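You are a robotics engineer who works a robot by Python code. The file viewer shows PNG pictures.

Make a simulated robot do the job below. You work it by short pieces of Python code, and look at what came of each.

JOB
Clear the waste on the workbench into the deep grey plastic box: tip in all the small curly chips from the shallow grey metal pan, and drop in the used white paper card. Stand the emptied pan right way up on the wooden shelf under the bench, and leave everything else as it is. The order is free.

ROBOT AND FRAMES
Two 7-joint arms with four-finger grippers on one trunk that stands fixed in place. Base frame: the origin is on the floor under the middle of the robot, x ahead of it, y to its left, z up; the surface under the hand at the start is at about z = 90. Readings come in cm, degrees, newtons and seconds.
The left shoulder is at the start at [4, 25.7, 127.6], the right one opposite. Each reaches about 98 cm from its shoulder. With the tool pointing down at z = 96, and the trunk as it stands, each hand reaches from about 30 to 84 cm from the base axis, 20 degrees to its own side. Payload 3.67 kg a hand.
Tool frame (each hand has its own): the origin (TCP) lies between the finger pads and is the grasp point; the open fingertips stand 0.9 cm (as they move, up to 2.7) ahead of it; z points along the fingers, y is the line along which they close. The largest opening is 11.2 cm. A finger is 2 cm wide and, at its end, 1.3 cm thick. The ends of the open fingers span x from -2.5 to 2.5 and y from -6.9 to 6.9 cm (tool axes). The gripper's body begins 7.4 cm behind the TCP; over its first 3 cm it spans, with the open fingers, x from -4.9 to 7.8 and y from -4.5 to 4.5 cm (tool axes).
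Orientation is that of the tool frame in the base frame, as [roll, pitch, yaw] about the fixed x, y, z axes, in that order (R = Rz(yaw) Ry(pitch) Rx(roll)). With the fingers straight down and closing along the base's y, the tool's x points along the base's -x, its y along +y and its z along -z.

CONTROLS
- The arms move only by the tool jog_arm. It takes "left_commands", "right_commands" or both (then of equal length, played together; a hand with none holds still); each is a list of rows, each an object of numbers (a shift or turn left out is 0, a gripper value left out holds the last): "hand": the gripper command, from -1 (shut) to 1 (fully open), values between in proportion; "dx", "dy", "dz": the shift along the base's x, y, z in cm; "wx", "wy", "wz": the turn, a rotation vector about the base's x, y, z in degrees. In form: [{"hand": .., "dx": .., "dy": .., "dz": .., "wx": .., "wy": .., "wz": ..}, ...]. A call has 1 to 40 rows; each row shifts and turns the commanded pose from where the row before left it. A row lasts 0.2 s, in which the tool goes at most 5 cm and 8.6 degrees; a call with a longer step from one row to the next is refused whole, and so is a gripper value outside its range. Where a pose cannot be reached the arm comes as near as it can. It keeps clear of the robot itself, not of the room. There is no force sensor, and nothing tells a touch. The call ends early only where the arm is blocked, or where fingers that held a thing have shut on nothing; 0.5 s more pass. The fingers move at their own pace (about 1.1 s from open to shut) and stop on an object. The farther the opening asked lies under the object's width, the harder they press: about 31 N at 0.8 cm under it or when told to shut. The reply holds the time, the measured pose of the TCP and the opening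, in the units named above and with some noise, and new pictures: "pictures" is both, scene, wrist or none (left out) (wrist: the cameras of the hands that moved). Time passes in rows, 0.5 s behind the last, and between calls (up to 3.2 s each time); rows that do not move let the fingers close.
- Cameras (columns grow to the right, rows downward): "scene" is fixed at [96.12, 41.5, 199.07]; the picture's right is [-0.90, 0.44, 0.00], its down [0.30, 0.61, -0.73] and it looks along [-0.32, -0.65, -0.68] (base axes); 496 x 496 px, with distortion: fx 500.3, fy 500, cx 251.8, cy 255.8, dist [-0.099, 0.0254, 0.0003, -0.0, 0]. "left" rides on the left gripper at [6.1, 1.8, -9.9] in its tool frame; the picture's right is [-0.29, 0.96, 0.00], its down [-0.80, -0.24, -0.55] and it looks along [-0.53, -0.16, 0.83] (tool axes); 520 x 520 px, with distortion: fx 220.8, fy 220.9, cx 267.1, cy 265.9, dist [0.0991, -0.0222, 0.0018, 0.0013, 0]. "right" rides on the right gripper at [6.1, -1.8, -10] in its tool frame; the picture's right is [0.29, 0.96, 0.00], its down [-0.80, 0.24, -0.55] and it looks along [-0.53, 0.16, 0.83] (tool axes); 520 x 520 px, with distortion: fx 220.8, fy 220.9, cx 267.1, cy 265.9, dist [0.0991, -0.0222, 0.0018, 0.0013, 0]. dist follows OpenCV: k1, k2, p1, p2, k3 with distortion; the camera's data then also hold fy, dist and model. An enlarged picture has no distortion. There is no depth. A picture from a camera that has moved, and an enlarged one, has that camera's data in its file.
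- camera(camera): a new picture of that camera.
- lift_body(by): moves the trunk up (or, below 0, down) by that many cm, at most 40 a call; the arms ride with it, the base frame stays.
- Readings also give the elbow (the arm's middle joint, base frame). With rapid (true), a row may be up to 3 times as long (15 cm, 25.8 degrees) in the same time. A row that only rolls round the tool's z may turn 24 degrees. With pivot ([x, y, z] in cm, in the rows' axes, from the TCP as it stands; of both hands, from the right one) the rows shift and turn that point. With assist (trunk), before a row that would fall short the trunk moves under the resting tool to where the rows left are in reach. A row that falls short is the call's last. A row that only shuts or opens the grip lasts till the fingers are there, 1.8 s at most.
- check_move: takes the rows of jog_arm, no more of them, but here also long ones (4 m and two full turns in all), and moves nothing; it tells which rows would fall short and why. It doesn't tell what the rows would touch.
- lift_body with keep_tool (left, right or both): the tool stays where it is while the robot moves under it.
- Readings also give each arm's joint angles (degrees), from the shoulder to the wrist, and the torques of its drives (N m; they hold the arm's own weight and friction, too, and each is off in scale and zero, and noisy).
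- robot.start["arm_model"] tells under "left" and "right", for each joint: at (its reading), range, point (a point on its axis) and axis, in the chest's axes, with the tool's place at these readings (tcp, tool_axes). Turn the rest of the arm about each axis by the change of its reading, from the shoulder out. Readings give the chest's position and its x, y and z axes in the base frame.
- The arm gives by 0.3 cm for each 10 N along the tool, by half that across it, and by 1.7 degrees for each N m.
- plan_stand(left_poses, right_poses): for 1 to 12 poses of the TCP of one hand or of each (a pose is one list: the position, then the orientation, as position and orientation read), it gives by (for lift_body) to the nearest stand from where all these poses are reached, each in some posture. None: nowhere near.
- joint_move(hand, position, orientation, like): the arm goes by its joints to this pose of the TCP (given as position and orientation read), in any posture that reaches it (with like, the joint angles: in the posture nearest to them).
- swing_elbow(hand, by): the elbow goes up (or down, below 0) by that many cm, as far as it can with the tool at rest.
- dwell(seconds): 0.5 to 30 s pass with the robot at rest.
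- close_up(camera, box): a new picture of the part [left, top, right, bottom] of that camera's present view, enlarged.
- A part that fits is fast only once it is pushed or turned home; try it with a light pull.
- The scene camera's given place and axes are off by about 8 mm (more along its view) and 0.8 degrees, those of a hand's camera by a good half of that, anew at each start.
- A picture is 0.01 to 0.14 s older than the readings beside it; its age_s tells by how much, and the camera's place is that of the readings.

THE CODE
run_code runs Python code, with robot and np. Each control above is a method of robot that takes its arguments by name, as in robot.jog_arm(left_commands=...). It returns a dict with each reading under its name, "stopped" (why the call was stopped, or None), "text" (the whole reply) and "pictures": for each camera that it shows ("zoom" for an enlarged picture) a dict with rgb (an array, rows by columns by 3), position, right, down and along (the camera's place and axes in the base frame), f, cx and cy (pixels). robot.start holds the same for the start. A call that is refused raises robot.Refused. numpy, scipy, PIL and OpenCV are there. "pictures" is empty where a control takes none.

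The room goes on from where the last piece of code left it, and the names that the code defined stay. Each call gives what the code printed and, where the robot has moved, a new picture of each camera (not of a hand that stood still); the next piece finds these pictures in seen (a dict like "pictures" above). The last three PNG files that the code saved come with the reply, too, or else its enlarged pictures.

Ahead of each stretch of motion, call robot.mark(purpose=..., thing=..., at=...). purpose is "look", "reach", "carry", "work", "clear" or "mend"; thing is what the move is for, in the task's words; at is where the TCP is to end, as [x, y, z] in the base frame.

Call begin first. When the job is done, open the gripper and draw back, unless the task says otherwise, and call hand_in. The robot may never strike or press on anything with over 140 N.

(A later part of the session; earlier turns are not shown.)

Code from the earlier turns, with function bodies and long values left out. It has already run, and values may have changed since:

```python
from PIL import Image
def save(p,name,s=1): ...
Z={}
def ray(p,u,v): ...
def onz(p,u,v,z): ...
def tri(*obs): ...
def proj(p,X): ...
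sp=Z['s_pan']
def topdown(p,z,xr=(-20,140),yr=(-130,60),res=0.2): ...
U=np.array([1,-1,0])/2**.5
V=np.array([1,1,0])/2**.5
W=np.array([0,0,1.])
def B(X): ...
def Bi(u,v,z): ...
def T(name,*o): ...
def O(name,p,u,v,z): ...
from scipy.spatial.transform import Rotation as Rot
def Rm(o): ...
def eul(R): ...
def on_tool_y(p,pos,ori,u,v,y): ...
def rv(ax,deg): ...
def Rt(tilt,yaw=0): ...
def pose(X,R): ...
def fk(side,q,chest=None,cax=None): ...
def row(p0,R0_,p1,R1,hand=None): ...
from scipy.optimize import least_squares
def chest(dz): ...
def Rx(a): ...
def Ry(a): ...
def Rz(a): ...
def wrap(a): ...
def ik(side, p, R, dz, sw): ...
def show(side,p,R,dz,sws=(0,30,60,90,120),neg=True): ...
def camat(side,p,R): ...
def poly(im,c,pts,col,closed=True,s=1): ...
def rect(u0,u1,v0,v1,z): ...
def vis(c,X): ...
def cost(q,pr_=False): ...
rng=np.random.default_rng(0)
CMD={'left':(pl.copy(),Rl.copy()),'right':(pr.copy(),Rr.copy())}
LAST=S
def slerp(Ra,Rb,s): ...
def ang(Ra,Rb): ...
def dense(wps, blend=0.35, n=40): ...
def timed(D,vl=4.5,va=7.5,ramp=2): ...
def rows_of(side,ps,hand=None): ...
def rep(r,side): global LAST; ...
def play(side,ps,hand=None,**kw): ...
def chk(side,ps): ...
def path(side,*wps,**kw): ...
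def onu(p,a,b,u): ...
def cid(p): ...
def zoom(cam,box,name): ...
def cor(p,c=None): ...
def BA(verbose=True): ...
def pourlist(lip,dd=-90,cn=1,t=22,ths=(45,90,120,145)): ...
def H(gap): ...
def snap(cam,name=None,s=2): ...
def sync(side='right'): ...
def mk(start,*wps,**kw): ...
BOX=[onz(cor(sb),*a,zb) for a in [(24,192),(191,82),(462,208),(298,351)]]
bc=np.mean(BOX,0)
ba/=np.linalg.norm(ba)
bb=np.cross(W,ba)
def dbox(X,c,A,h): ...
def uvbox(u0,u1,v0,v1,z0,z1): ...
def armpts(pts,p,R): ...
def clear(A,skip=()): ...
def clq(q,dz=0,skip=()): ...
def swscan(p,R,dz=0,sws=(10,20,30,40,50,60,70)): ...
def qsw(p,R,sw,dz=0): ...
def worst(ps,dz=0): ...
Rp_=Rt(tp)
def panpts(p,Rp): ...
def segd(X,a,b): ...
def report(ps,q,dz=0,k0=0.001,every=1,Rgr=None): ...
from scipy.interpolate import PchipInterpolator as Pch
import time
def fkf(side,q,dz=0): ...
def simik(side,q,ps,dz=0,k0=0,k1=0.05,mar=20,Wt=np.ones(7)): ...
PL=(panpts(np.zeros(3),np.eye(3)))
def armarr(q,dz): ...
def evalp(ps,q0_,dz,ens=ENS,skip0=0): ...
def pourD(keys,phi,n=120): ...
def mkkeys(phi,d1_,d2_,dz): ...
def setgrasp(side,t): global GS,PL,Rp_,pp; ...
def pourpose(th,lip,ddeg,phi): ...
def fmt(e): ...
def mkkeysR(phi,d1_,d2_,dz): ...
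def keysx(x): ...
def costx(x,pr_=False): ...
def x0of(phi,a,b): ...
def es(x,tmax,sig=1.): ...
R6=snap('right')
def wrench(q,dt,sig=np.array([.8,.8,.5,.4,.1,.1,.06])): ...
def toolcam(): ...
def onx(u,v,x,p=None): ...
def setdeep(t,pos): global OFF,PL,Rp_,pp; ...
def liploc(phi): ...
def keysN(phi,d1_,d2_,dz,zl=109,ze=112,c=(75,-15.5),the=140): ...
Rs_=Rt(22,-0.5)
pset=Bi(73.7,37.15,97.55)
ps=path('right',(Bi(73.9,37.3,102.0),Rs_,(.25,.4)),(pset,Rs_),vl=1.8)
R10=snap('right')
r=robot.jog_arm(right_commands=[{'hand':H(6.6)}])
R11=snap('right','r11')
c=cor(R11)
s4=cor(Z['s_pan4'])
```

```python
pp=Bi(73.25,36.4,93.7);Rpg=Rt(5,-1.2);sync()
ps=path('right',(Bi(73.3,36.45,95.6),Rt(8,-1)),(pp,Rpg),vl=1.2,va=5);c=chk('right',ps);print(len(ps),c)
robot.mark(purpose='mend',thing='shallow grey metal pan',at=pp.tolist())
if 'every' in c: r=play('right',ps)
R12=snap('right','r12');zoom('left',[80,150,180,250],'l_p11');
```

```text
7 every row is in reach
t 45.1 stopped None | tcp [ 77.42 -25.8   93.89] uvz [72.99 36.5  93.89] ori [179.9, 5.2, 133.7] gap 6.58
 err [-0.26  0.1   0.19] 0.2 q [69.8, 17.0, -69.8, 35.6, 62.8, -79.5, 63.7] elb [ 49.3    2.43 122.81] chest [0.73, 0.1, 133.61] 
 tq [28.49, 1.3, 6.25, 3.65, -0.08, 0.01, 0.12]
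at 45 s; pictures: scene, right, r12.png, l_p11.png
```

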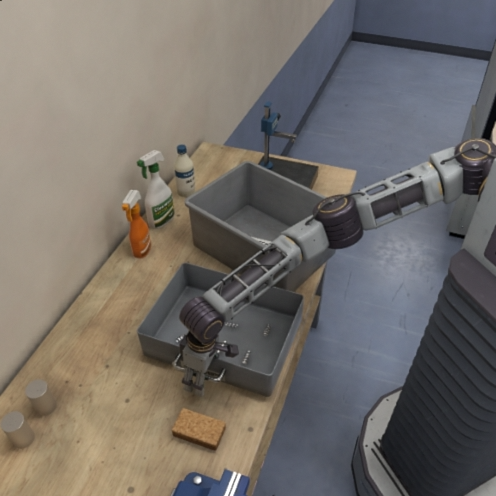

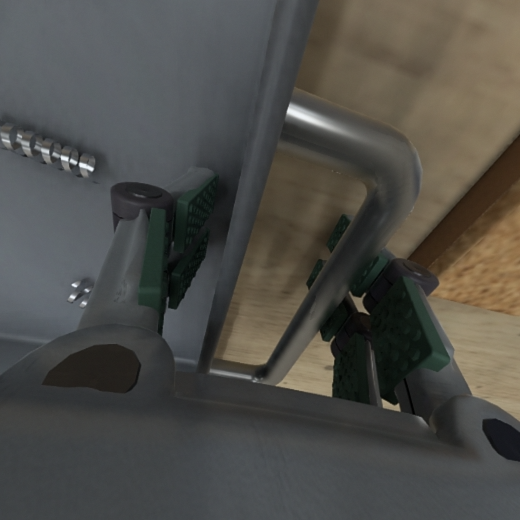

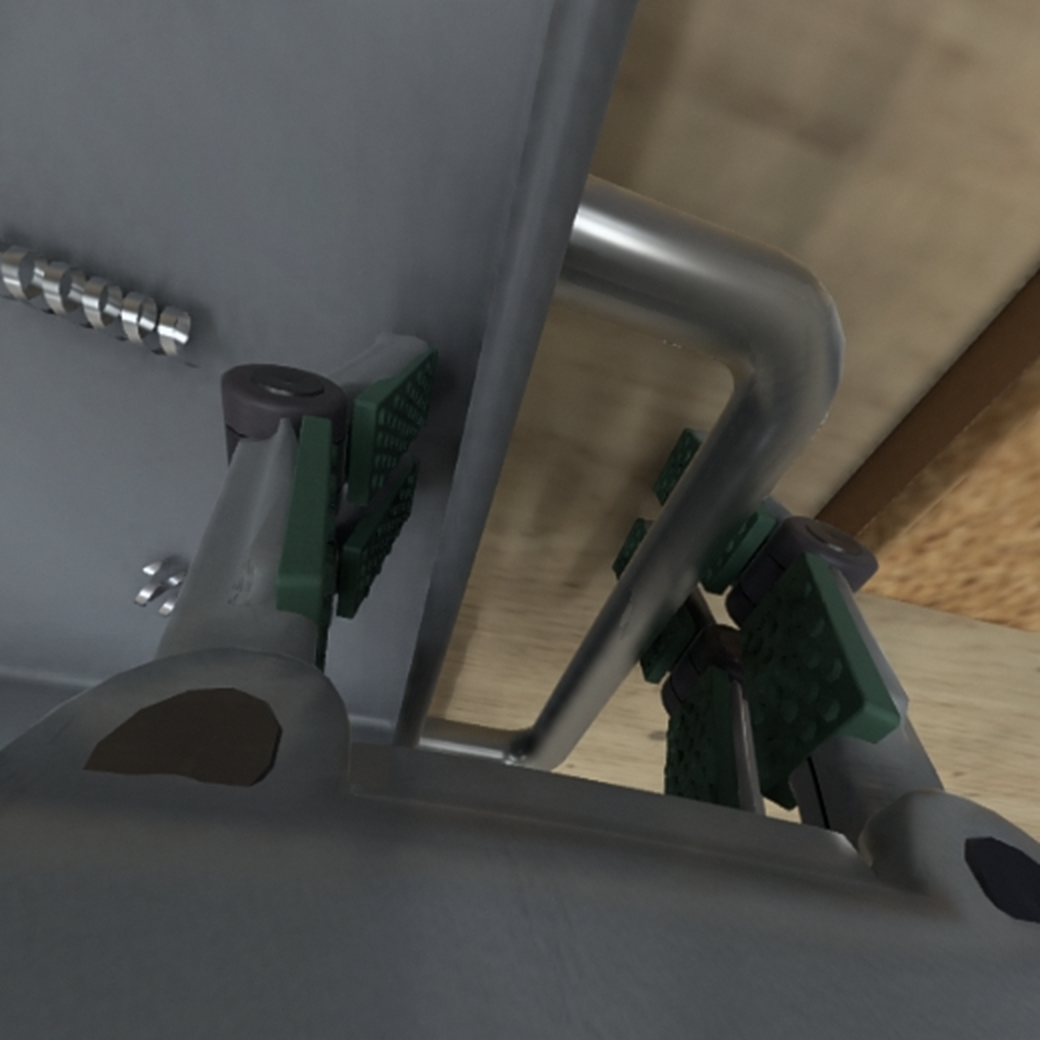

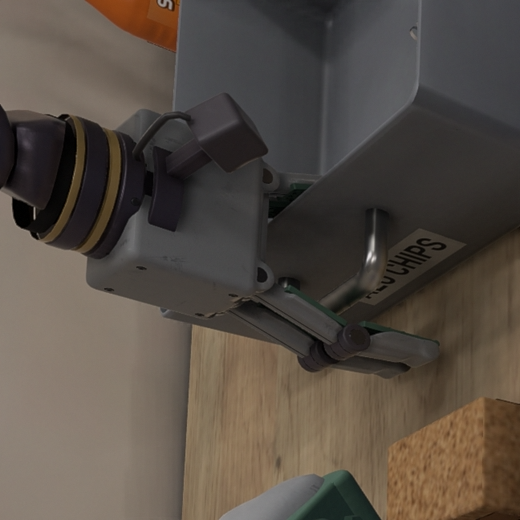

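```python
r=robot.jog_arm(right_commands=[{'hand':-1}]);rep(r,'right')
G0=(np.array(r['right_position']),Rm(r['right_orientation']));R13=snap('right')
robot.mark(purpose='carry',thing='shallow grey metal pan',at=Bi(86,12,134).tolist())
r=robot.lift_body(by=5);rep(r,'right');print(r['trunk travel left (down, up)'])
zoom('left',[80,60,260,240],'l_p12');R14=snap('right');save(np.hstack([R13['rgb'],R14['rgb']]),'cmp.png',1.5)
```

```text
t 46.6 stopped None | tcp [ 77.28 -25.98  93.98] uvz [73.02 36.27 93.98] ori [-178.5, 4.8, 133.6] gap 3.63
 err [-0.23 -0.13  0.28] 1.5 q [70.5, 15.5, -70.0, 32.8, 62.7, -80.5, 62.8] elb [ 48.95   3.27 123.14] chest [0.73, 0.17, 133.71] 
 tq [33.9, -0.64, 7.14, 5.15, 0.29, 1.25, 0.23]
t 47.9 stopped None | tcp [ 77.68 -25.88  98.48] uvz [73.23 36.63 98.48] ori [177.6, 4.6, 133.4] gap 3.77
 err [-0.02  0.23  4.78] 2.4 q [69.1, 18.7, -69.2, 37.9, 63.9, -78.1, 64.1] elb [ 49.74   1.87 127.52] chest [0.93, 0.18, 138.54] 
 tq [37.0, 2.02, 7.75, 5.66, -0.94, -1.02, 0.03]
[-50.8, 0.6]
at 48 s; pictures: scene, right, left, l_p12.png, cmp.png
```

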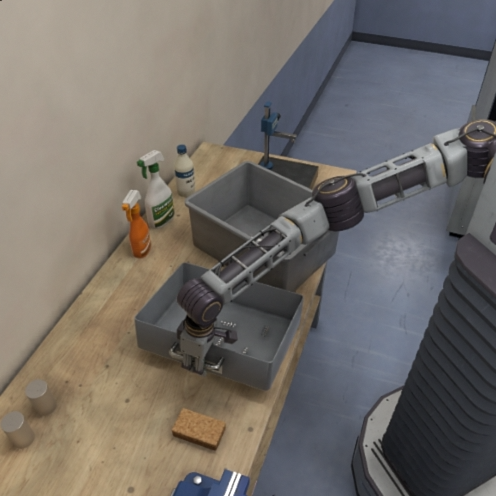

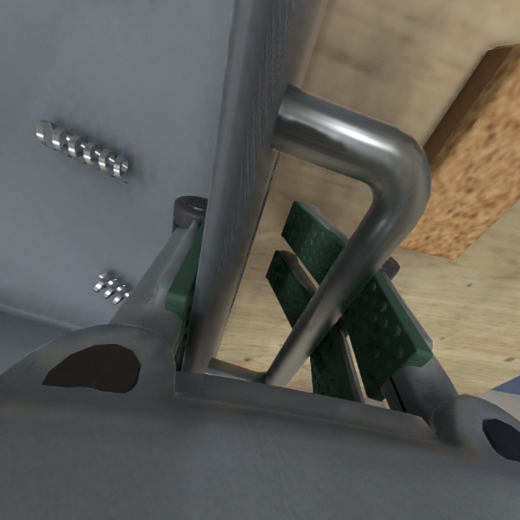

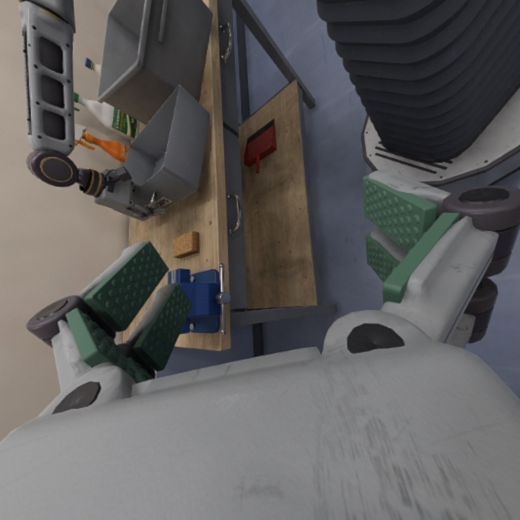

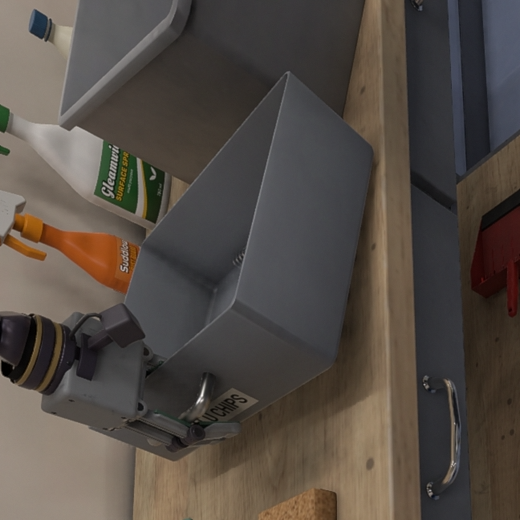

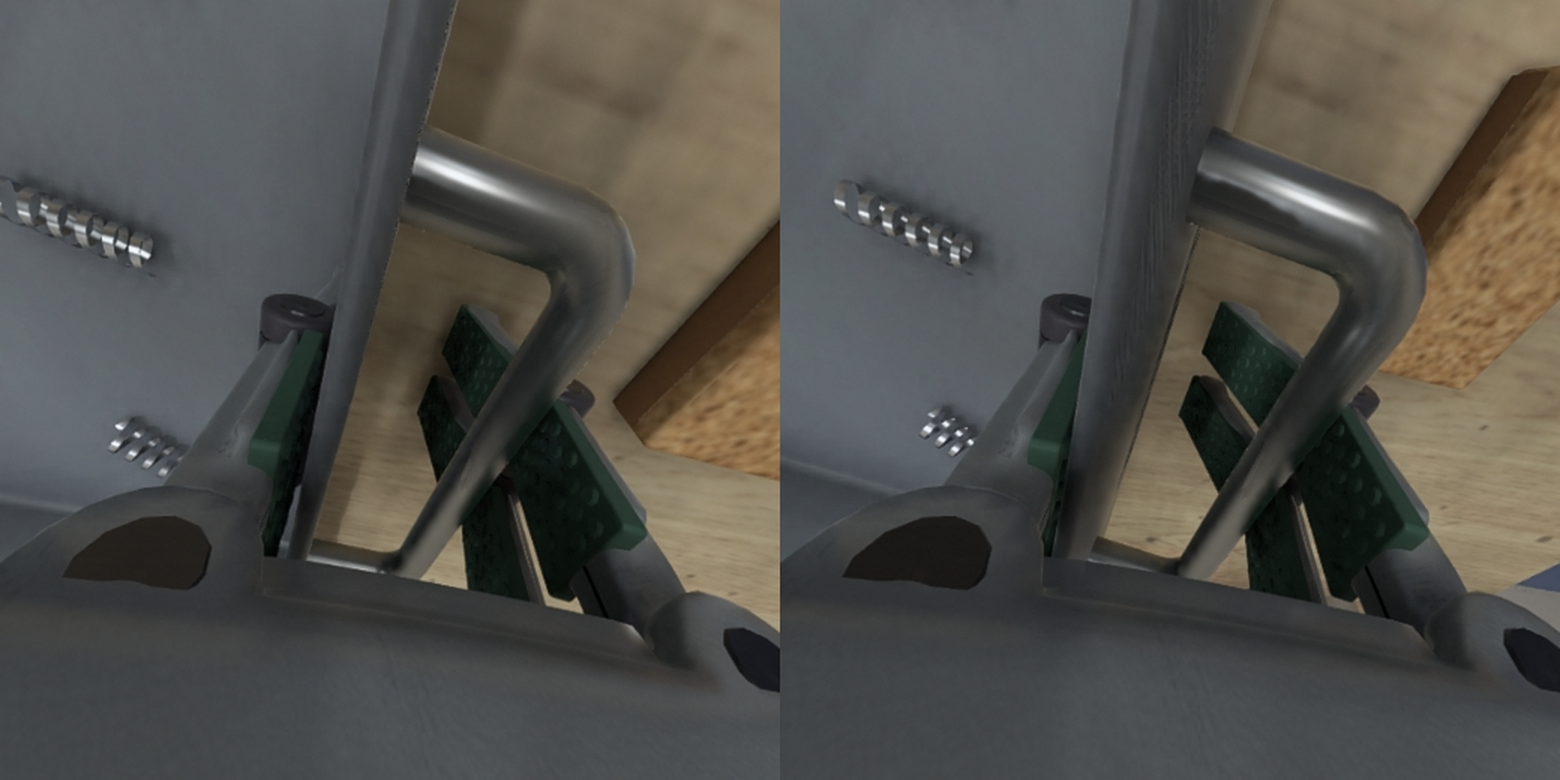

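```python
CMD['right']=(pp+5*W+Bi(-.1,.1,.1),Rpg)
ps=path('right',(CMD['right'][0]+Bi(0,1.2,6),Rpg),vl=1.6);c=chk('right',ps);print(len(ps),c)
if 'every' in c: r=play('right',ps,-1)
zoom('left',[60,60,240,240],'l_p13');R15=snap('right');save(np.hstack([R14['rgb'],R15['rgb']]),'cmp.png',1.5);zoom('scene',[120,235,300,415],'s_pan5');
```

```text
6 every row is in reach
t 49.5 stopped None | tcp [ 78.58 -25.06 104.96] uvz [ 73.28  37.84 104.96] ori [-179.7, 4.3, 134.0] gap 4.68
 err [0.13 0.14 0.16] 0.8 q [74.3, 16.4, -68.1, 35.8, 63.3, -85.6, 63.2] elb [ 49.72   3.53 130.43] chest [0.9, 0.19, 138.5] 
 tq [36.95, 0.89, 7.08, 5.95, -0.56, -0.6, 0.27]
at 49 s; pictures: scene, right, l_p13.png, cmp.png, s_pan5.png
```

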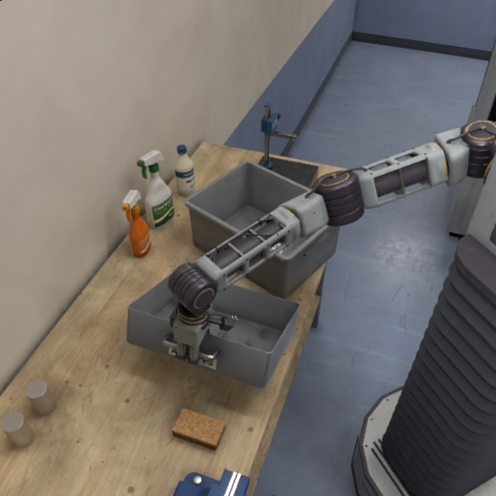

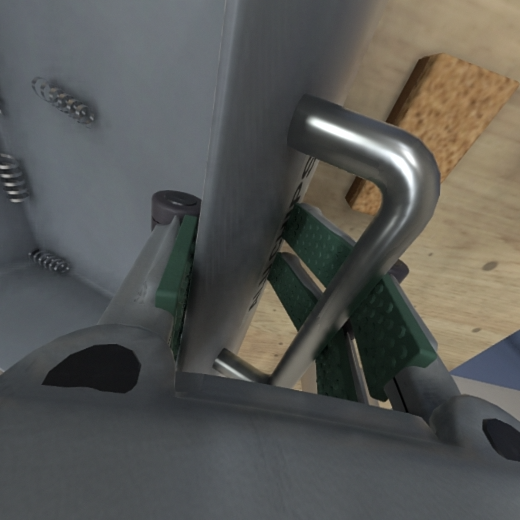

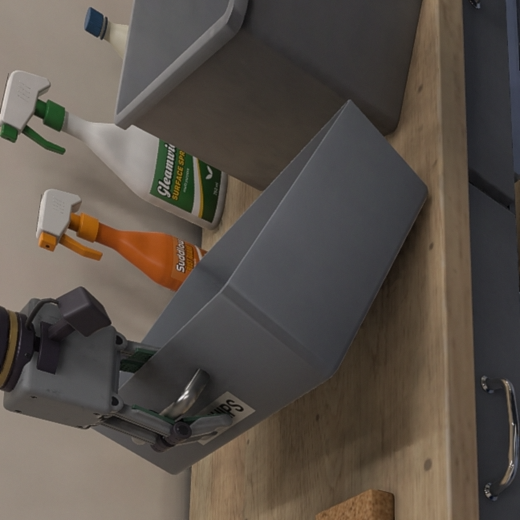

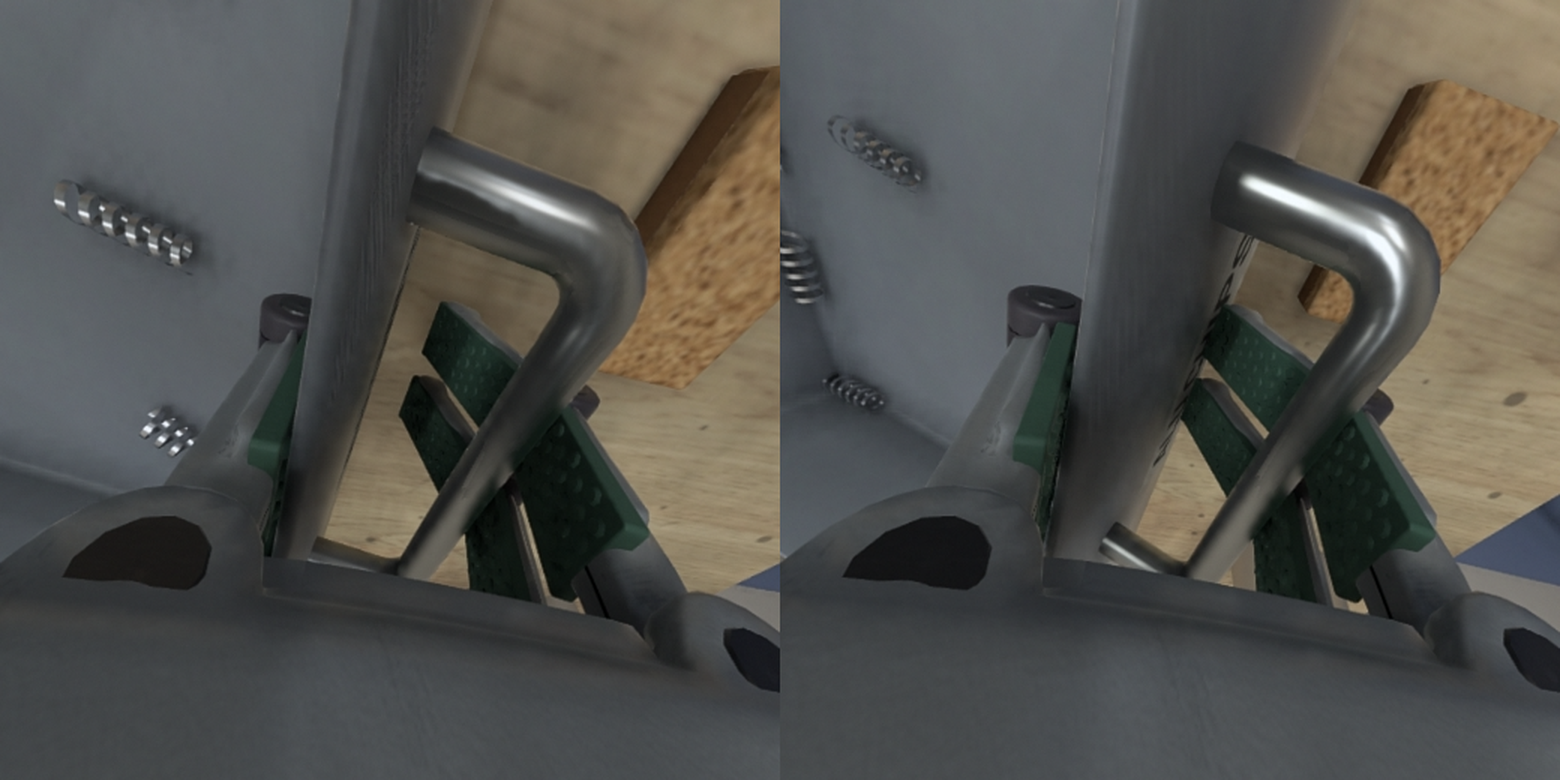

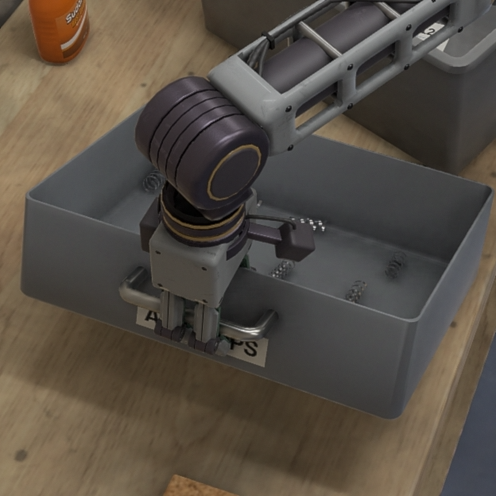

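```python
# pan frame: origin at the handle bar's middle, axes u,v,z when flat
PW0,PW1,PB,PR,PH=-3.65,-30.45,-6.65,3.3,17.85
def pc(su,far,top,ins=0.3): return Bi(su*(PH-ins),(PW1+ins) if far else (PW0-ins),PR if top else PB+.2)
def fitpan(obs,x0):
    def f(x):
        R=Rot.from_rotvec(np.radians(x[3:])).as_matrix();res=[]
        for p,a,L in obs:
            o,d=ray(cor(p),*a);res.append(np.cross(x[:3]+R@L-o,d))
        return np.concatenate(res)
    s=least_squares(f,x0);print('bar',B(s.x[:3]),'rot uvz',B(s.x[3:]),'res',np.linalg.norm(s.fun.reshape(-1,3),axis=1))
    return s.x[:3],Rot.from_rotvec(np.radians(s.x[3:])).as_matrix()
l_,s_=Z['l_p13'],Z['s_pan5']
bp,bR=fitpan([(l_,(349,100),pc(-1,1,1)),(l_,(427,193),pc(-1,1,0)),(l_,(223,288),pc(-1,0,1)),(l_,(332,373),pc(-1,0,0)),(l_,(173,474),pc(1,0,0)),(s_,(27,196),pc(1,0,1)),(s_,(414,320),pc(-1,0,1)),(s_,(493,189),pc(-1,1,1)),(s_,(396,417),pc(-1,0,0)),(s_,(22,292),pc(1,0,0))],np.r_[Bi(73,40,108),24*U])
pt,Rtl=np.array(LAST['right_position']),Rm(LAST['right_orientation'])
print('bar in tool',Rtl.T@(bp-pt),'rim in tool',Rtl.T@(bp+bR@Bi(0,-4,PR)-pt))
for su in(-1,1):print('far bottom',B(bp+bR@pc(su,1,0)),'far rim',B(bp+bR@pc(su,1,1)))
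zoom('right',[0,0,260,330],'r_ch');zoom('scene',[160,260,300,400],'s_ch');
```

```text
bar [ 73.63  39.91 108.24] rot uvz [22.96 -1.24 -1.11] res [0.07 0.38 0.13 0.1  0.14 0.07 0.04 0.15 0.25 0.11]
bar in tool [-0.56  2.05 -3.25] rim in tool [-0.62 -2.92 -4.7 ]
far bottom [55.81 15.07 90.23] far rim [55.57 11.27 99.2 ]
far bottom [90.9  14.26 90.83] far rim [90.66 10.46 99.81]
at 49 s; pictures: r_ch.png, s_ch.png
```

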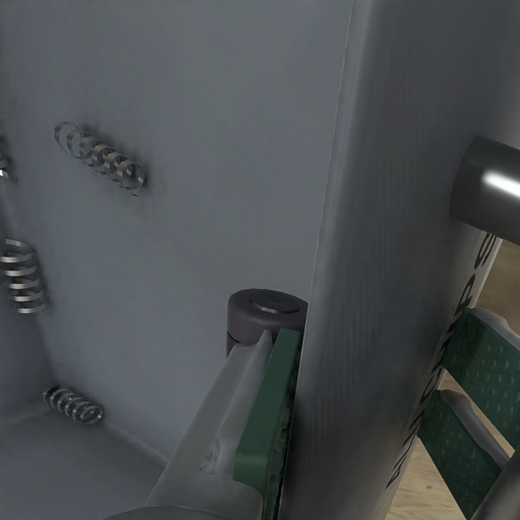

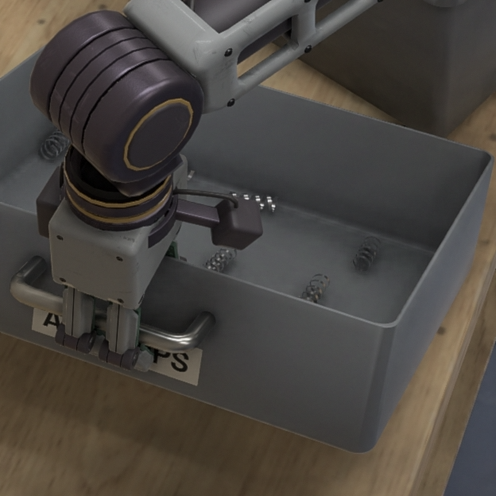

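```python
BT=np.array([-0.5,2.05,-3.2]);Rrel=bR.T@Rtl;print(B(np.degrees(Rot.from_matrix(Rrel@Rt(5).T).as_rotvec())))
def tool_of(b,Rp,al): 
    R=Rp@rv(U,-al)@Rt(4);return b-R@BT,R
PLp=panpts(np.zeros(3),np.eye(3))+Bi(0,-3.75,1.0)
def setalpha(al):
    global Rp_,PL,BAR,AL
    AL=al;p,Rp_=tool_of(np.zeros(3),np.eye(3),al);BAR=-p;PL=PLp+BAR
def liploc(phi): return BAR+pc(np.sign(np.cos(np.radians(phi))),1,1)
setalpha(4)
EDGE=Bi(0,PW1+.6,PB+.6)   # axis of the rounded far bottom edge
e0=bp+bR@EDGE;print('edge',B(e0))
def onedge(th,al,e,yaw=-1.2):
    Rp=rv(W,yaw)@rv(U,th);return tool_of(e-Rp@EDGE,Rp,al)
p_,R_=onedge(23,23.2,e0);print(B(p_-pt),ang(R_,Rtl))
def upD(thend=60,dv=4,du=0):
    f=Pch([0,.45,1],np.array([(23,23.2,0),(34,9,.25),(thend,4,1)]));D=[]
    for s in np.linspace(0,1,60):
        th,al,k=f(s);p,R=onedge(th,al,e0+Bi(du*k,dv*k,-.25*k));D.append((p+(pt-p_)*(1-s),R))
    return D
sync();psU=timed(upD(),vl=3,va=6);print(len(psU),B(psU[-1][0]),chk('right',psU))
e=evalp(psU,LAST['right_joint angles'],11,skip0=len(psU)-2);print(fmt(e),e[6])
qU=e[6][0]
print(swscan(*psU[-1],11))
for ph in(-60,-120):print(B(psU[-1][0]+psU[-1][1]@Rp_.T@liploc(ph)))
```

```text
[-23.27   1.72  -0.04]
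edge [73.35 14.79 91.02]
[ 0.27 -0.    0.07] 0.36309697358409954
12 [ 73.31  30.01 116.14] every row is in reach
((0.0), 'top') ((3.7), 'boxN') 9.0 0.0 30 9 [array([ 40.,  53., -34.,  89.,  84., -48.,  61.]), array([ 44.,  56., -41.,  89.,  88., -44.,  61.]), array([ 34.,  46., -22.,  89.,  77., -55.,  59.]), array([ 50.,  60., -51.,  89.,  93., -40.,  61.])]
10:m36,c5.2boxN 20:m41,c3.0boxN 30:m47,c1.3boxN 40:m53,c1.4boxN 50:m55,c3.6boxN 60:m55,c6.9boxN 70:m55,c10.6boxN
[90.72 10.18 95.18]
[55.63 10.91 95.18]
at 49 s; pictures: scene
```

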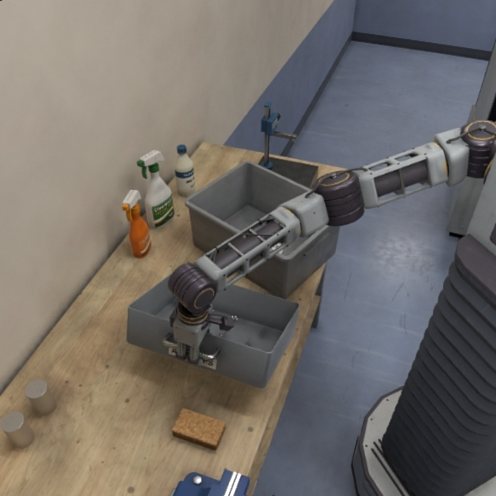

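```python
def upD():
    f=Pch([0,.33,.62,1],np.array([(23,23.2,0,0),(30,10,.3,-.15),(42,4.5,1.5,-.2),(60,4,4,.6)]));D=[]
    for s in np.linspace(0,1,60):
        th,al,dv,dz_=f(s);p,R=onedge(th,al,e0+Bi(0,dv,dz_));D.append((p+(pt-p_)*(1-s),R))
    return D
psU=timed(upD(),vl=3,va=5.5);c=chk('right',psU);print(len(psU),c)
robot.mark(purpose='carry',thing='shallow grey metal pan',at=Bi(85,0,140).tolist())
if 'every' in c: r=play('right',psU,-1)
zoom('left',[40,40,250,250],'l_p14');R16=snap('right');save(np.hstack([R14['rgb'],R16['rgb']]),'cmp.png',1.5);zoom('scene',[120,190,320,390],'s_pan6');
```

```text
13 every row is in reach
t 52.4 stopped None | tcp [ 72.81 -30.77 116.74] uvz [ 73.24  29.73 116.74] ori [123.8, 2.2, 129.6] gap 3.63
 err [-0.07 -0.28 -0.25] 0.9 q [45.2, 59.5, -43.8, 92.4, 88.0, -42.1, 64.5] elb [ 52.68 -25.02 126.34] chest [0.83, -0.05, 138.57] 
 tq [28.26, 10.19, 18.57, 6.67, 0.93, 2.94, 0.07]
at 52 s; pictures: scene, right, l_p14.png, cmp.png, s_pan6.png
```

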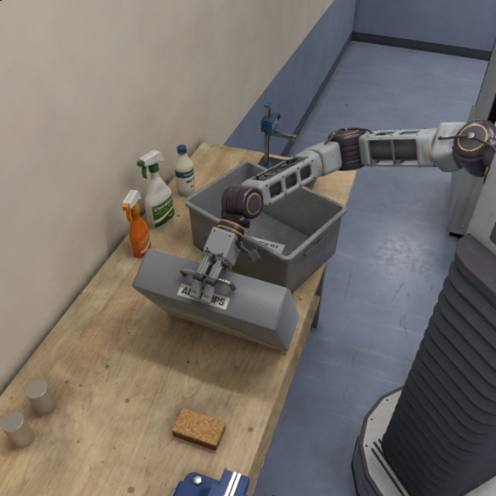

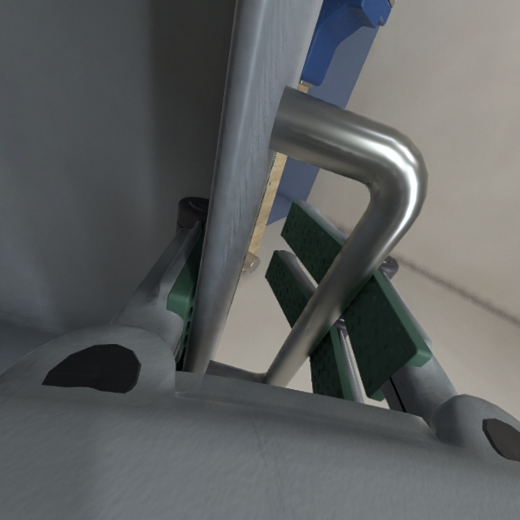

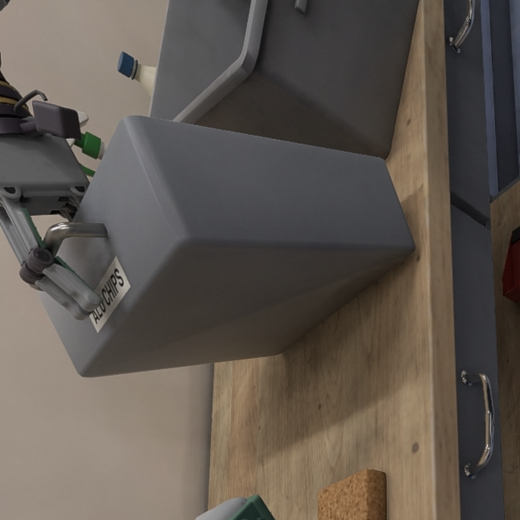

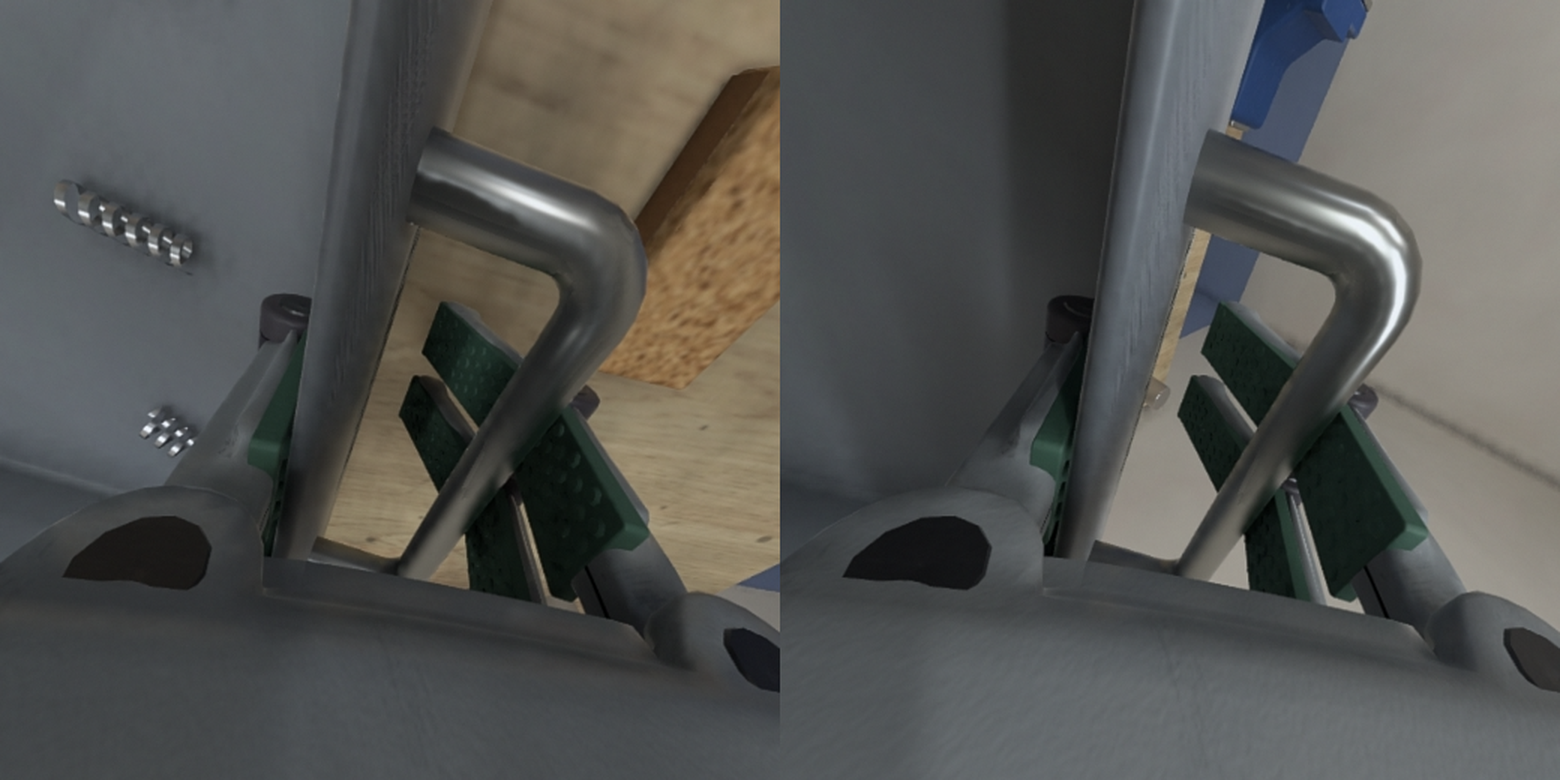

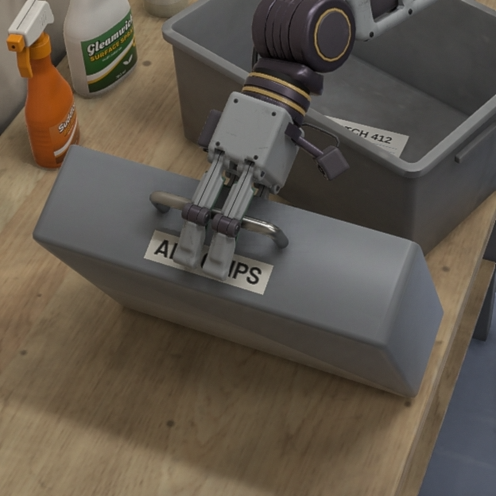

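```python
l_,s_=Z['l_p14'],Z['s_pan6']
bp,bR=fitpan([(l_,(383,158),pc(-1,1,1)),(l_,(415,249),pc(-1,1,0)),(l_,(127,117),pc(-1,0,1)),(l_,(184,243),pc(-1,0,0)),(l_,(82,375),pc(1,0,0)),(l_,(279,353),pc(1,1,0)),(s_,(74,146),pc(1,0,1)),(s_,(416,243),pc(-1,0,1)),(s_,(443,308),pc(-1,1,1)),(s_,(410,395),pc(-1,1,0)),(s_,(34,236),pc(1,0,0))],np.r_[Bi(73,30,118),60*U])
pt,Rtl=np.array(LAST['right_position']),Rm(LAST['right_orientation'])
print('bar in tool',Rtl.T@(bp-pt),'rel',B(np.degrees(Rot.from_matrix(bR.T@Rtl@Rt(4).T).as_rotvec())))
for su in(-1,1):print('far bottom',B(bp+bR@pc(su,1,0)),'far rim',B(bp+bR@pc(su,1,1)))
def ppose(k,cn):
    th,phi,dd=k[:3];dl=np.cos(np.radians(phi))*U+np.sin(np.radians(phi))*V
    Rp=rv(W,dd-phi)@rv(np.cross(W,dl),th);return Bi(*k[3:6])-Rp@(BAR+pc(cn,1,1)),Rp@Rp_
def kD(K,cn,n=60):
    K=np.array(K,float);f=Pch(np.arange(len(K)),K);return [ppose(k,cn) for k in f(np.linspace(0,len(K)-1,n))]
def lip0(cn): return B(psU[-1][0]+psU[-1][1]@Rp_.T@(BAR+pc(cn,1,1)))
def keysy(x,cn):
    g,d3,d4,d6=x[:4];l=lip0(cn);ph=-90+cn*g;c4=x[4:7];c6=x[7:10];c3=x[10:13];m=x[13:16]
    return [(60,-90,-91.2,*l),(60,-90,-91.2+(d3+91.2)*.05,l[0]*.8+m[0]*.2,l[1]+.5,108),(62,-90+cn*g*.25,-91.2+(d3+91.2)*x[16],*m),(72,-90+cn*g*.9,d3,*c3),(97,ph,d4,*c4),(130,ph,d6,*c6)]
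ENS3=[dict(k0=.01,k1=.15),dict(k0=0,k1=.3),dict(k0=.003,k1=.25),dict(k0=.002,k1=.25,Wt=np.array([.4,.4,.4,1,1,1,1]))]
qN=np.array(LAST['right_joint angles'])
def costy(x,cn,pr_=False):
    K=keysy(x,cn);ps=timed(kD(K,cn,40),ramp=0);J=len(ps)*.15+max(abs(x[0]-32)-3,0)**2
    for k in K[4:]:
        d=Bi(*k[3:6])-bc;dd=np.cos(np.radians(k[2]))*U+np.sin(np.radians(k[2]))*V;d=d+dd*(2 if k[0]>100 else 1)
        J+=(d@ba/3)**2+(d@bb/2)**2+max(k[5]-108,0)**2*.06
    for kw in ENS3:
        e=evalp(ps,qN,11,[kw],skip0=1)
        J+=(max(4-e[0][0],0)**2+max(5.5-e[1][0],0)**2*.7+max(4-e[2],0)**2*.7+e[3]*5+max(6-e[4],0)*.5+max(e[5]-16,0)*.2)*.75
        if pr_:print('  ',fmt(e),e[6][0])
    if pr_:print(round(J,1),len(ps));print(np.array(K).round(1))
    return J
SY=np.r_[2,6,6,6,1.5,1,1.5,1.5,1,1.5,2,2,1.5,2,2,1.5,.1]
def esy(x,cn,tmax):
    t0=time.time();f=costy(x,cn);n=0
    while time.time()-t0<tmax:
        y=x+SY*rng.normal(size=len(x))*(rng.random(len(x))<.3);g=costy(y,cn);n+=1
        if g<f:x,f=y,g
    return x
SOL2={}
for nm,cn,x in (('near',-1,np.r_[32,-120,-125,-125,75,-15,109,76,-14,110,70,-10,116,60,6,120,.3]),('far',1,np.r_[32,-75,-85,-90,75,-15,109,74,-14,112,79,-10,116,88,6,119,.3])):
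    SOL2[nm]=esy(x,cn,35);costy(SOL2[nm],cn,True)
```

```text
bar [ 73.58  27.96 120.14] rot uvz [62.11 -1.33 -2.09] res [0.1  0.17 0.03 0.09 0.27 0.11 0.31 0.11 0.26 0.39 0.07]
bar in tool [-0.63  1.85 -3.31] rel [-5.99  0.28  0.07]
far bottom [55.73 20.29 90.46] far rim [55.37 11.68 95.01]
far bottom [90.8  18.85 90.49] far rim [90.44 10.24 95.05]
   ((3.9), 'boxL') ((11.4), 'boxN') 9.0 0.0 8 13 [  76.  139. -107.  114.   64.   73.   94.]
   ((3.9), 'boxL') ((11.8), 'boxR') 9.0 0.0 8 16 [  73.  138. -106.  114.   66.   75.   93.]
   ((3.9), 'boxL') ((11.7), 'boxN') 9.0 0.0 8 14 [  75.  138. -107.  114.   65.   73.   93.]
   ((3.9), 'boxL') ((11.6), 'boxN') 9.0 0.0 8 13 [  71.  137. -106.  114.   67.   76.   92.]
3.6 21
[[  60.   -90.   -91.2   55.6   10.9   96. ]
 [  60.   -90.   -93.8   55.7   11.4  108. ]
 [  62.   -97.3 -126.3   55.8    0.6  117.1]
 [  72.  -116.2 -143.    66.5  -16.8  115.2]
 [  97.  -119.2 -128.8   74.2  -14.5  109.9]
 [ 130.  -119.2 -122.9   75.1  -14.1  109.3]]
   ((3.7), 'boxL') ((4.1), 'boxN') 3.3 0.0 22 18 [ 13.  26.  82.  96. 124. -93.  74.]
   ((3.7), 'boxL') ((9.5), 'garm') 9.0 0.0 1 18 [ 152.  146. -106.   96.  161.  -73.   48.]
   ((3.7), 'boxL') ((9.5), 'garm') 9.0 0.0 1 20 [ 151.  146. -107.   96.  162.  -73.   47.]
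   ((3.7), 'boxL') ((9.5), 'garm') 9.0 0.0 1 19 [ 150.  146. -107.   96.  163.  -73.   47.]
13.3 20
[[  60.   -90.   -91.2   90.7   10.2   96. ]
 [  60.   -90.   -90.7   89.9   10.7  108. ]
 [  62.   -82.9  -91.2   86.7    4.6  119.8]
 [  72.   -64.3  -80.6   74.5   -8.5  118.6]
 [  97.   -61.5  -95.7   74.5  -13.9  110.5]
 [ 130.   -61.5 -101.    74.   -13.7  111.4]]
at 52 s; pictures: none, as the robot has not moved
```

```python
BT=np.array([-0.6,1.9,-3.3])
def ppose2(k,cn):
    th,phi,dd=k[:3];dl=np.cos(np.radians(phi))*U+np.sin(np.radians(phi))*V
    Rp=rv(W,dd-phi)@rv(np.cross(W,dl),th);return tool_of(Bi(*k[3:6])-Rp@pc(cn,1,1),Rp,k[6])
def kD2(K,cn=-1,n=100,start=None):
    K=np.array(K,float);f=Pch(np.arange(len(K)),K);ts=np.linspace(0,len(K)-1,n);D=[ppose2(k,cn) for k in f(ts)]
    if start is not None:
        dp=start[0]-D[0][0];dR=start[1]@D[0][1].T
        D=[(p+dp*max(0,1-t),slerp(np.eye(3),dR,max(0,1-t))@R) for (p,R),t in zip(D,ts)]
    return D
setalpha(5);sync()
def KP(d3=-140,d4=-129,d6=-123,g=30,the=130):
    ph=-90-g
    return [(62,-90,-92,55.4,11.7,95,6),(62,-90,-94,55.7,12,108,6),(63,-90-g*.27,-92+(d3+92)*.62,56.3,1,117.5,6),(72,-90-g*.9,d3,66.5,-15,115.5,6),(97,ph,d4,74.4,-14.8,109,6),(the,ph,d6,75.3,-13.8,108.5,0)]
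for kw in (dict(),dict(d3=-135),dict(d3=-130),dict(d3=-125,d4=-123),dict(d3=-145),dict(d4=-124),dict(d4=-134),dict(d6=-118),dict(d6=-128),dict(g=33),dict(g=27),dict(the=142)):
    ps=timed(kD2(KP(**kw),start=CMD['right']));e=evalp(ps+ps[::-1][1:-3],qN,11,ENS3,skip0=2)
    print(kw,len(ps),fmt(e),[int(q[5]) for q in e[6]],chk('right',ps+ps[::-1][1:40-len(ps)+1])[:130])
ps=timed(kD2(KP(),start=CMD['right']));Q=simik('right',qN,ps,dz=11,**ENS3[2])
for (p,R),q in zip(ps,Q):
    pts=fkf('right',q,11)[2];print(B(p).round(0),q.round(0),B(pts[3]).round(0),B(pts[5]).round(0),clear([(p+PL@(R@Rp_.T).T,0)]))
```

```text
{} 24 ((3.9), 'boxL') ((10.7), 'boxN') 8.8 0.4 8 22 [-57, -50, -53, -56] every row is in reach
{'d3': -135} 23 ((3.9), 'boxL') ((9.0), 'gauge') 2.2 13.1 0 36 [-24, -23, -23, -22] every row is in reach
{'d3': -130} 23 ((3.8), 'boxL') ((9.2), 'gauge') 2.4 12.5 1 25 [-24, -23, -23, -49] every row is in reach
{'d3': -125, 'd4': -123} 22 ((3.6), 'boxL') ((9.6), 'gauge') 3.2 10.6 0 23 [-26, -24, -25, -42] every row is in reach
{'d3': -145} 24 ((3.9), 'boxL') ((10.7), 'boxN') 8.9 0.0 7 21 [-54, -48, -51, -55] every row is in reach
{'d4': -124} 24 ((3.7), 'boxL') ((9.1), 'gauge') 2.7 12.0 0 41 [-25, -23, -23, -43] every row is in reach
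{'d4': -134} 24 ((4.1), 'boxL') ((10.7), 'boxN') 8.9 0.0 1 19 [-50, -42, -45, -49] every row is in reach
{'d6': -118} 24 ((3.8), 'boxL') ((9.6), 'garm') 8.9 0.0 9 18 [-56, -50, -53, -57] every row is in reach
{'d6': -128} 23 ((3.8), 'boxL') ((10.7), 'boxN') 8.6 1.2 3 24 [-58, -24, -58, -57] every row is in reach
{'g': 33} 23 ((3.8), 'boxL') ((10.7), 'boxN') 8.9 0.0 4 21 [-52, -46, -48, -53] every row is in reach
{'g': 27} 24 ((3.9), 'boxL') ((8.0), 'gauge') 3.6 10.8 1 43 [-24, -23, -23, -45] every row is in reach
{'the': 142} 25 ((3.8), 'boxL') ((9.3), 'garm') 8.9 0.9 3 20 [-59, -24, -25, -55] every row is in reach
[ 73.  30. 118.] [ 47.  58. -43.  91.  88. -44.  64.] [ 53. -24. 126.] [ 71.  12. 130.] (1.8, 'top', 0)
[ 73.  30. 121.] [ 49.  58. -43.  91.  88. -47.  66.] [ 53. -24. 127.] [ 71.  12. 133.] (4.7, 'top', 0)
[ 74.  30. 125.] [ 52.  58. -41.  92.  87. -51.  69.] [ 54. -23. 128.] [ 71.  12. 138.] (5.7, 'boxL', 0)
[ 74.  30. 130.] [ 56.  58. -40.  92.  86. -55.  72.] [ 54. -23. 129.] [ 71.  11. 142.] (5.6, 'boxL', 0)
[ 75.  27. 133.] [ 58.  61. -39.  94.  84. -57.  76.] [ 54. -24. 131.] [ 71.   9. 145.] (5.3, 'boxL', 0)
[ 76.  24. 136.] [ 57.  66. -37.  97.  83. -57.  81.] [ 54. -27. 132.] [ 70.   6. 148.] (5.9, 'boxL', 0)
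[ 77.  20. 138.] [ 57.  71. -35. 101.  82. -58.  86.] [ 53. -30. 134.] [ 69.   3. 150.] (6.3, 'boxL', 0)
[ 77.  16. 140.] [ 55.  77. -33. 104.  81. -57.  90.] [ 51. -33. 136.] [ 68.   0. 152.] (6.4, 'boxL', 0)
[ 78.  12. 141.] [ 53.  85. -32. 108.  81. -55.  94.] [ 49. -36. 138.] [ 67.  -3. 153.] (5.9, 'boxL', 0)
[ 78.   8. 142.] [ 51.  94. -32. 111.  83. -51.  96.] [ 46. -39. 141.] [ 65.  -6. 153.] (4.9, 'boxL', 0)
[ 78.   4. 143.] [ 52. 104. -36. 114.  85. -45.  96.] [ 43. -42. 145.] [ 65. -10. 154.] (4.9, 'boxL', 0)
[ 79.  -0. 143.] [ 54. 111. -40. 116.  85. -40.  95.] [ 40. -44. 147.] [ 64. -13. 154.] (6.1, 'boxL', 0)
[ 80.  -4. 144.] [ 56. 117. -44. 117.  83. -35.  93.] [ 37. -45. 148.] [ 63. -16. 154.] (8.1, 'boxL', 0)
[ 81.  -7. 145.] [ 58. 121. -50. 118.  77. -26.  94.] [ 34. -46. 149.] [ 63. -19. 152.] (8.0, 'boxL', 0)
[ 80.  -8. 144.] [ 62. 124. -58. 119.  74. -14.  94.] [ 32. -47. 148.] [ 63. -21. 149.] (6.1, 'boxL', 0)
[ 79. -10. 143.] [ 64. 127. -65. 121.  73.  -2.  92.] [ 30. -48. 148.] [ 62. -24. 146.] (4.7, 'boxL', 0)
[ 78. -12. 142.] [ 64. 131. -72. 121.  71.  13.  92.] [ 28. -48. 149.] [ 62. -27. 142.] (3.9, 'boxL', 0)
[ 76. -15. 142.] [ 66. 135. -78. 122.  69.  24.  93.] [ 26. -49. 148.] [ 60. -31. 140.] (3.9, 'boxL', 0)
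[ 74. -18. 142.] [ 69. 137. -85. 122.  67.  35.  93.] [ 24. -49. 147.] [ 59. -33. 137.] (4.3, 'boxL', 0)
[ 72. -20. 141.] [ 72. 138. -92. 121.  65.  45.  93.] [ 23. -50. 146.] [ 58. -36. 134.] (5.0, 'boxL', 0)
[ 70. -23. 141.] [ 74. 139. -98. 119.  64.  55.  92.] [ 22. -50. 145.] [ 58. -38. 130.] (6.1, 'boxL', 0)
[ 69. -25. 140.] [  77.  138. -104.  116.   63.   66.   92.] [ 22. -50. 143.] [ 57. -40. 127.] (6.8, 'boxL', 0)
[ 68. -27. 139.] [  78.  137. -107.  114.   63.   72.   92.] [ 23. -50. 143.] [ 57. -40. 124.] (7.4, 'boxL', 0)
[ 67. -28. 138.] [  78.  137. -109.  113.   64.   76.   91.] [ 23. -50. 143.] [ 57. -41. 123.] (7.7, 'boxL', 0)
at 52 s; pictures: scene
```

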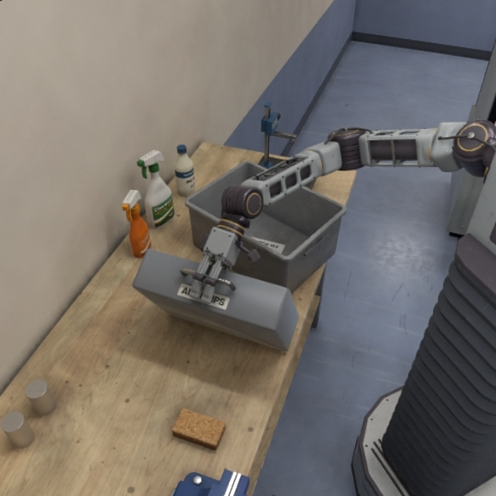

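```python
KPour=KP(d3=-138,d4=-129,d6=-121,g=31,the=132)
DP=kD2(KPour,start=CMD['right'],n=101)
ps1=timed(DP[:73],vl=4,va=6);ps2=timed(DP[72:],vl=2.5,va=4)
c=chk('right',ps1+ps2[1::2]);print(len(ps1),len(ps2),c)
robot.mark(purpose='carry',thing='shallow grey metal pan',at=ps1[-1][0].tolist())
if 'every' in c: r=play('right',ps1,-1)
def drawpan(p,b,Rp,name,s=2):
    im=np.array(Image.fromarray(p['rgb']).resize((p['rgb'].shape[1]*s,p['rgb'].shape[0]*s),Image.LANCZOS));c=cor(p)
    for top in(0,1): poly(im,c,[b+Rp@pc(*a,top) for a in((-1,0),(1,0),(1,1),(-1,1))],(255,0,0) if top else (255,255,0),s=s)
    poly(im,c,BOX,(0,255,255),s=s);save(im,name+'.png')
def pan_of(al):
    p,R=np.array(LAST['right_position']),Rm(LAST['right_orientation']);return p+R@BT,R@Rt(4).T@rv(U,al)
b_,Rp1=pan_of(6);print('lip',B(b_+Rp1@pc(-1,1,1)),'theta',np.degrees(np.arccos(Rp1[2,2])))
drawpan(snap('scene'),b_,Rp1,'ov_s');drawpan(snap('left'),b_,Rp1,'ov_l')
```

```text
18 16 every row is in reach
t 56.8 stopped None | tcp [ 49.67 -62.24 143.14] uvz [ 79.13  -8.89 143.14] ori [100.0, 30.2, 90.3] gap 3.63
 err [ 0.15 -0.11 -0.12] 1.1 q [66.7, 126.7, -64.6, 122.0, 81.6, -7.0, 82.9] elb [ 30.35 -48.18 147.34] chest [0.54, -0.1, 138.63] 
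 tq [8.17, 10.74, 19.08, -5.8, -0.98, 4.28, -0.9]
lip [ 71.78 -15.   111.14] theta 84.55893339607078
at 57 s; pictures: scene, right, ov_s.png, ov_l.png
```

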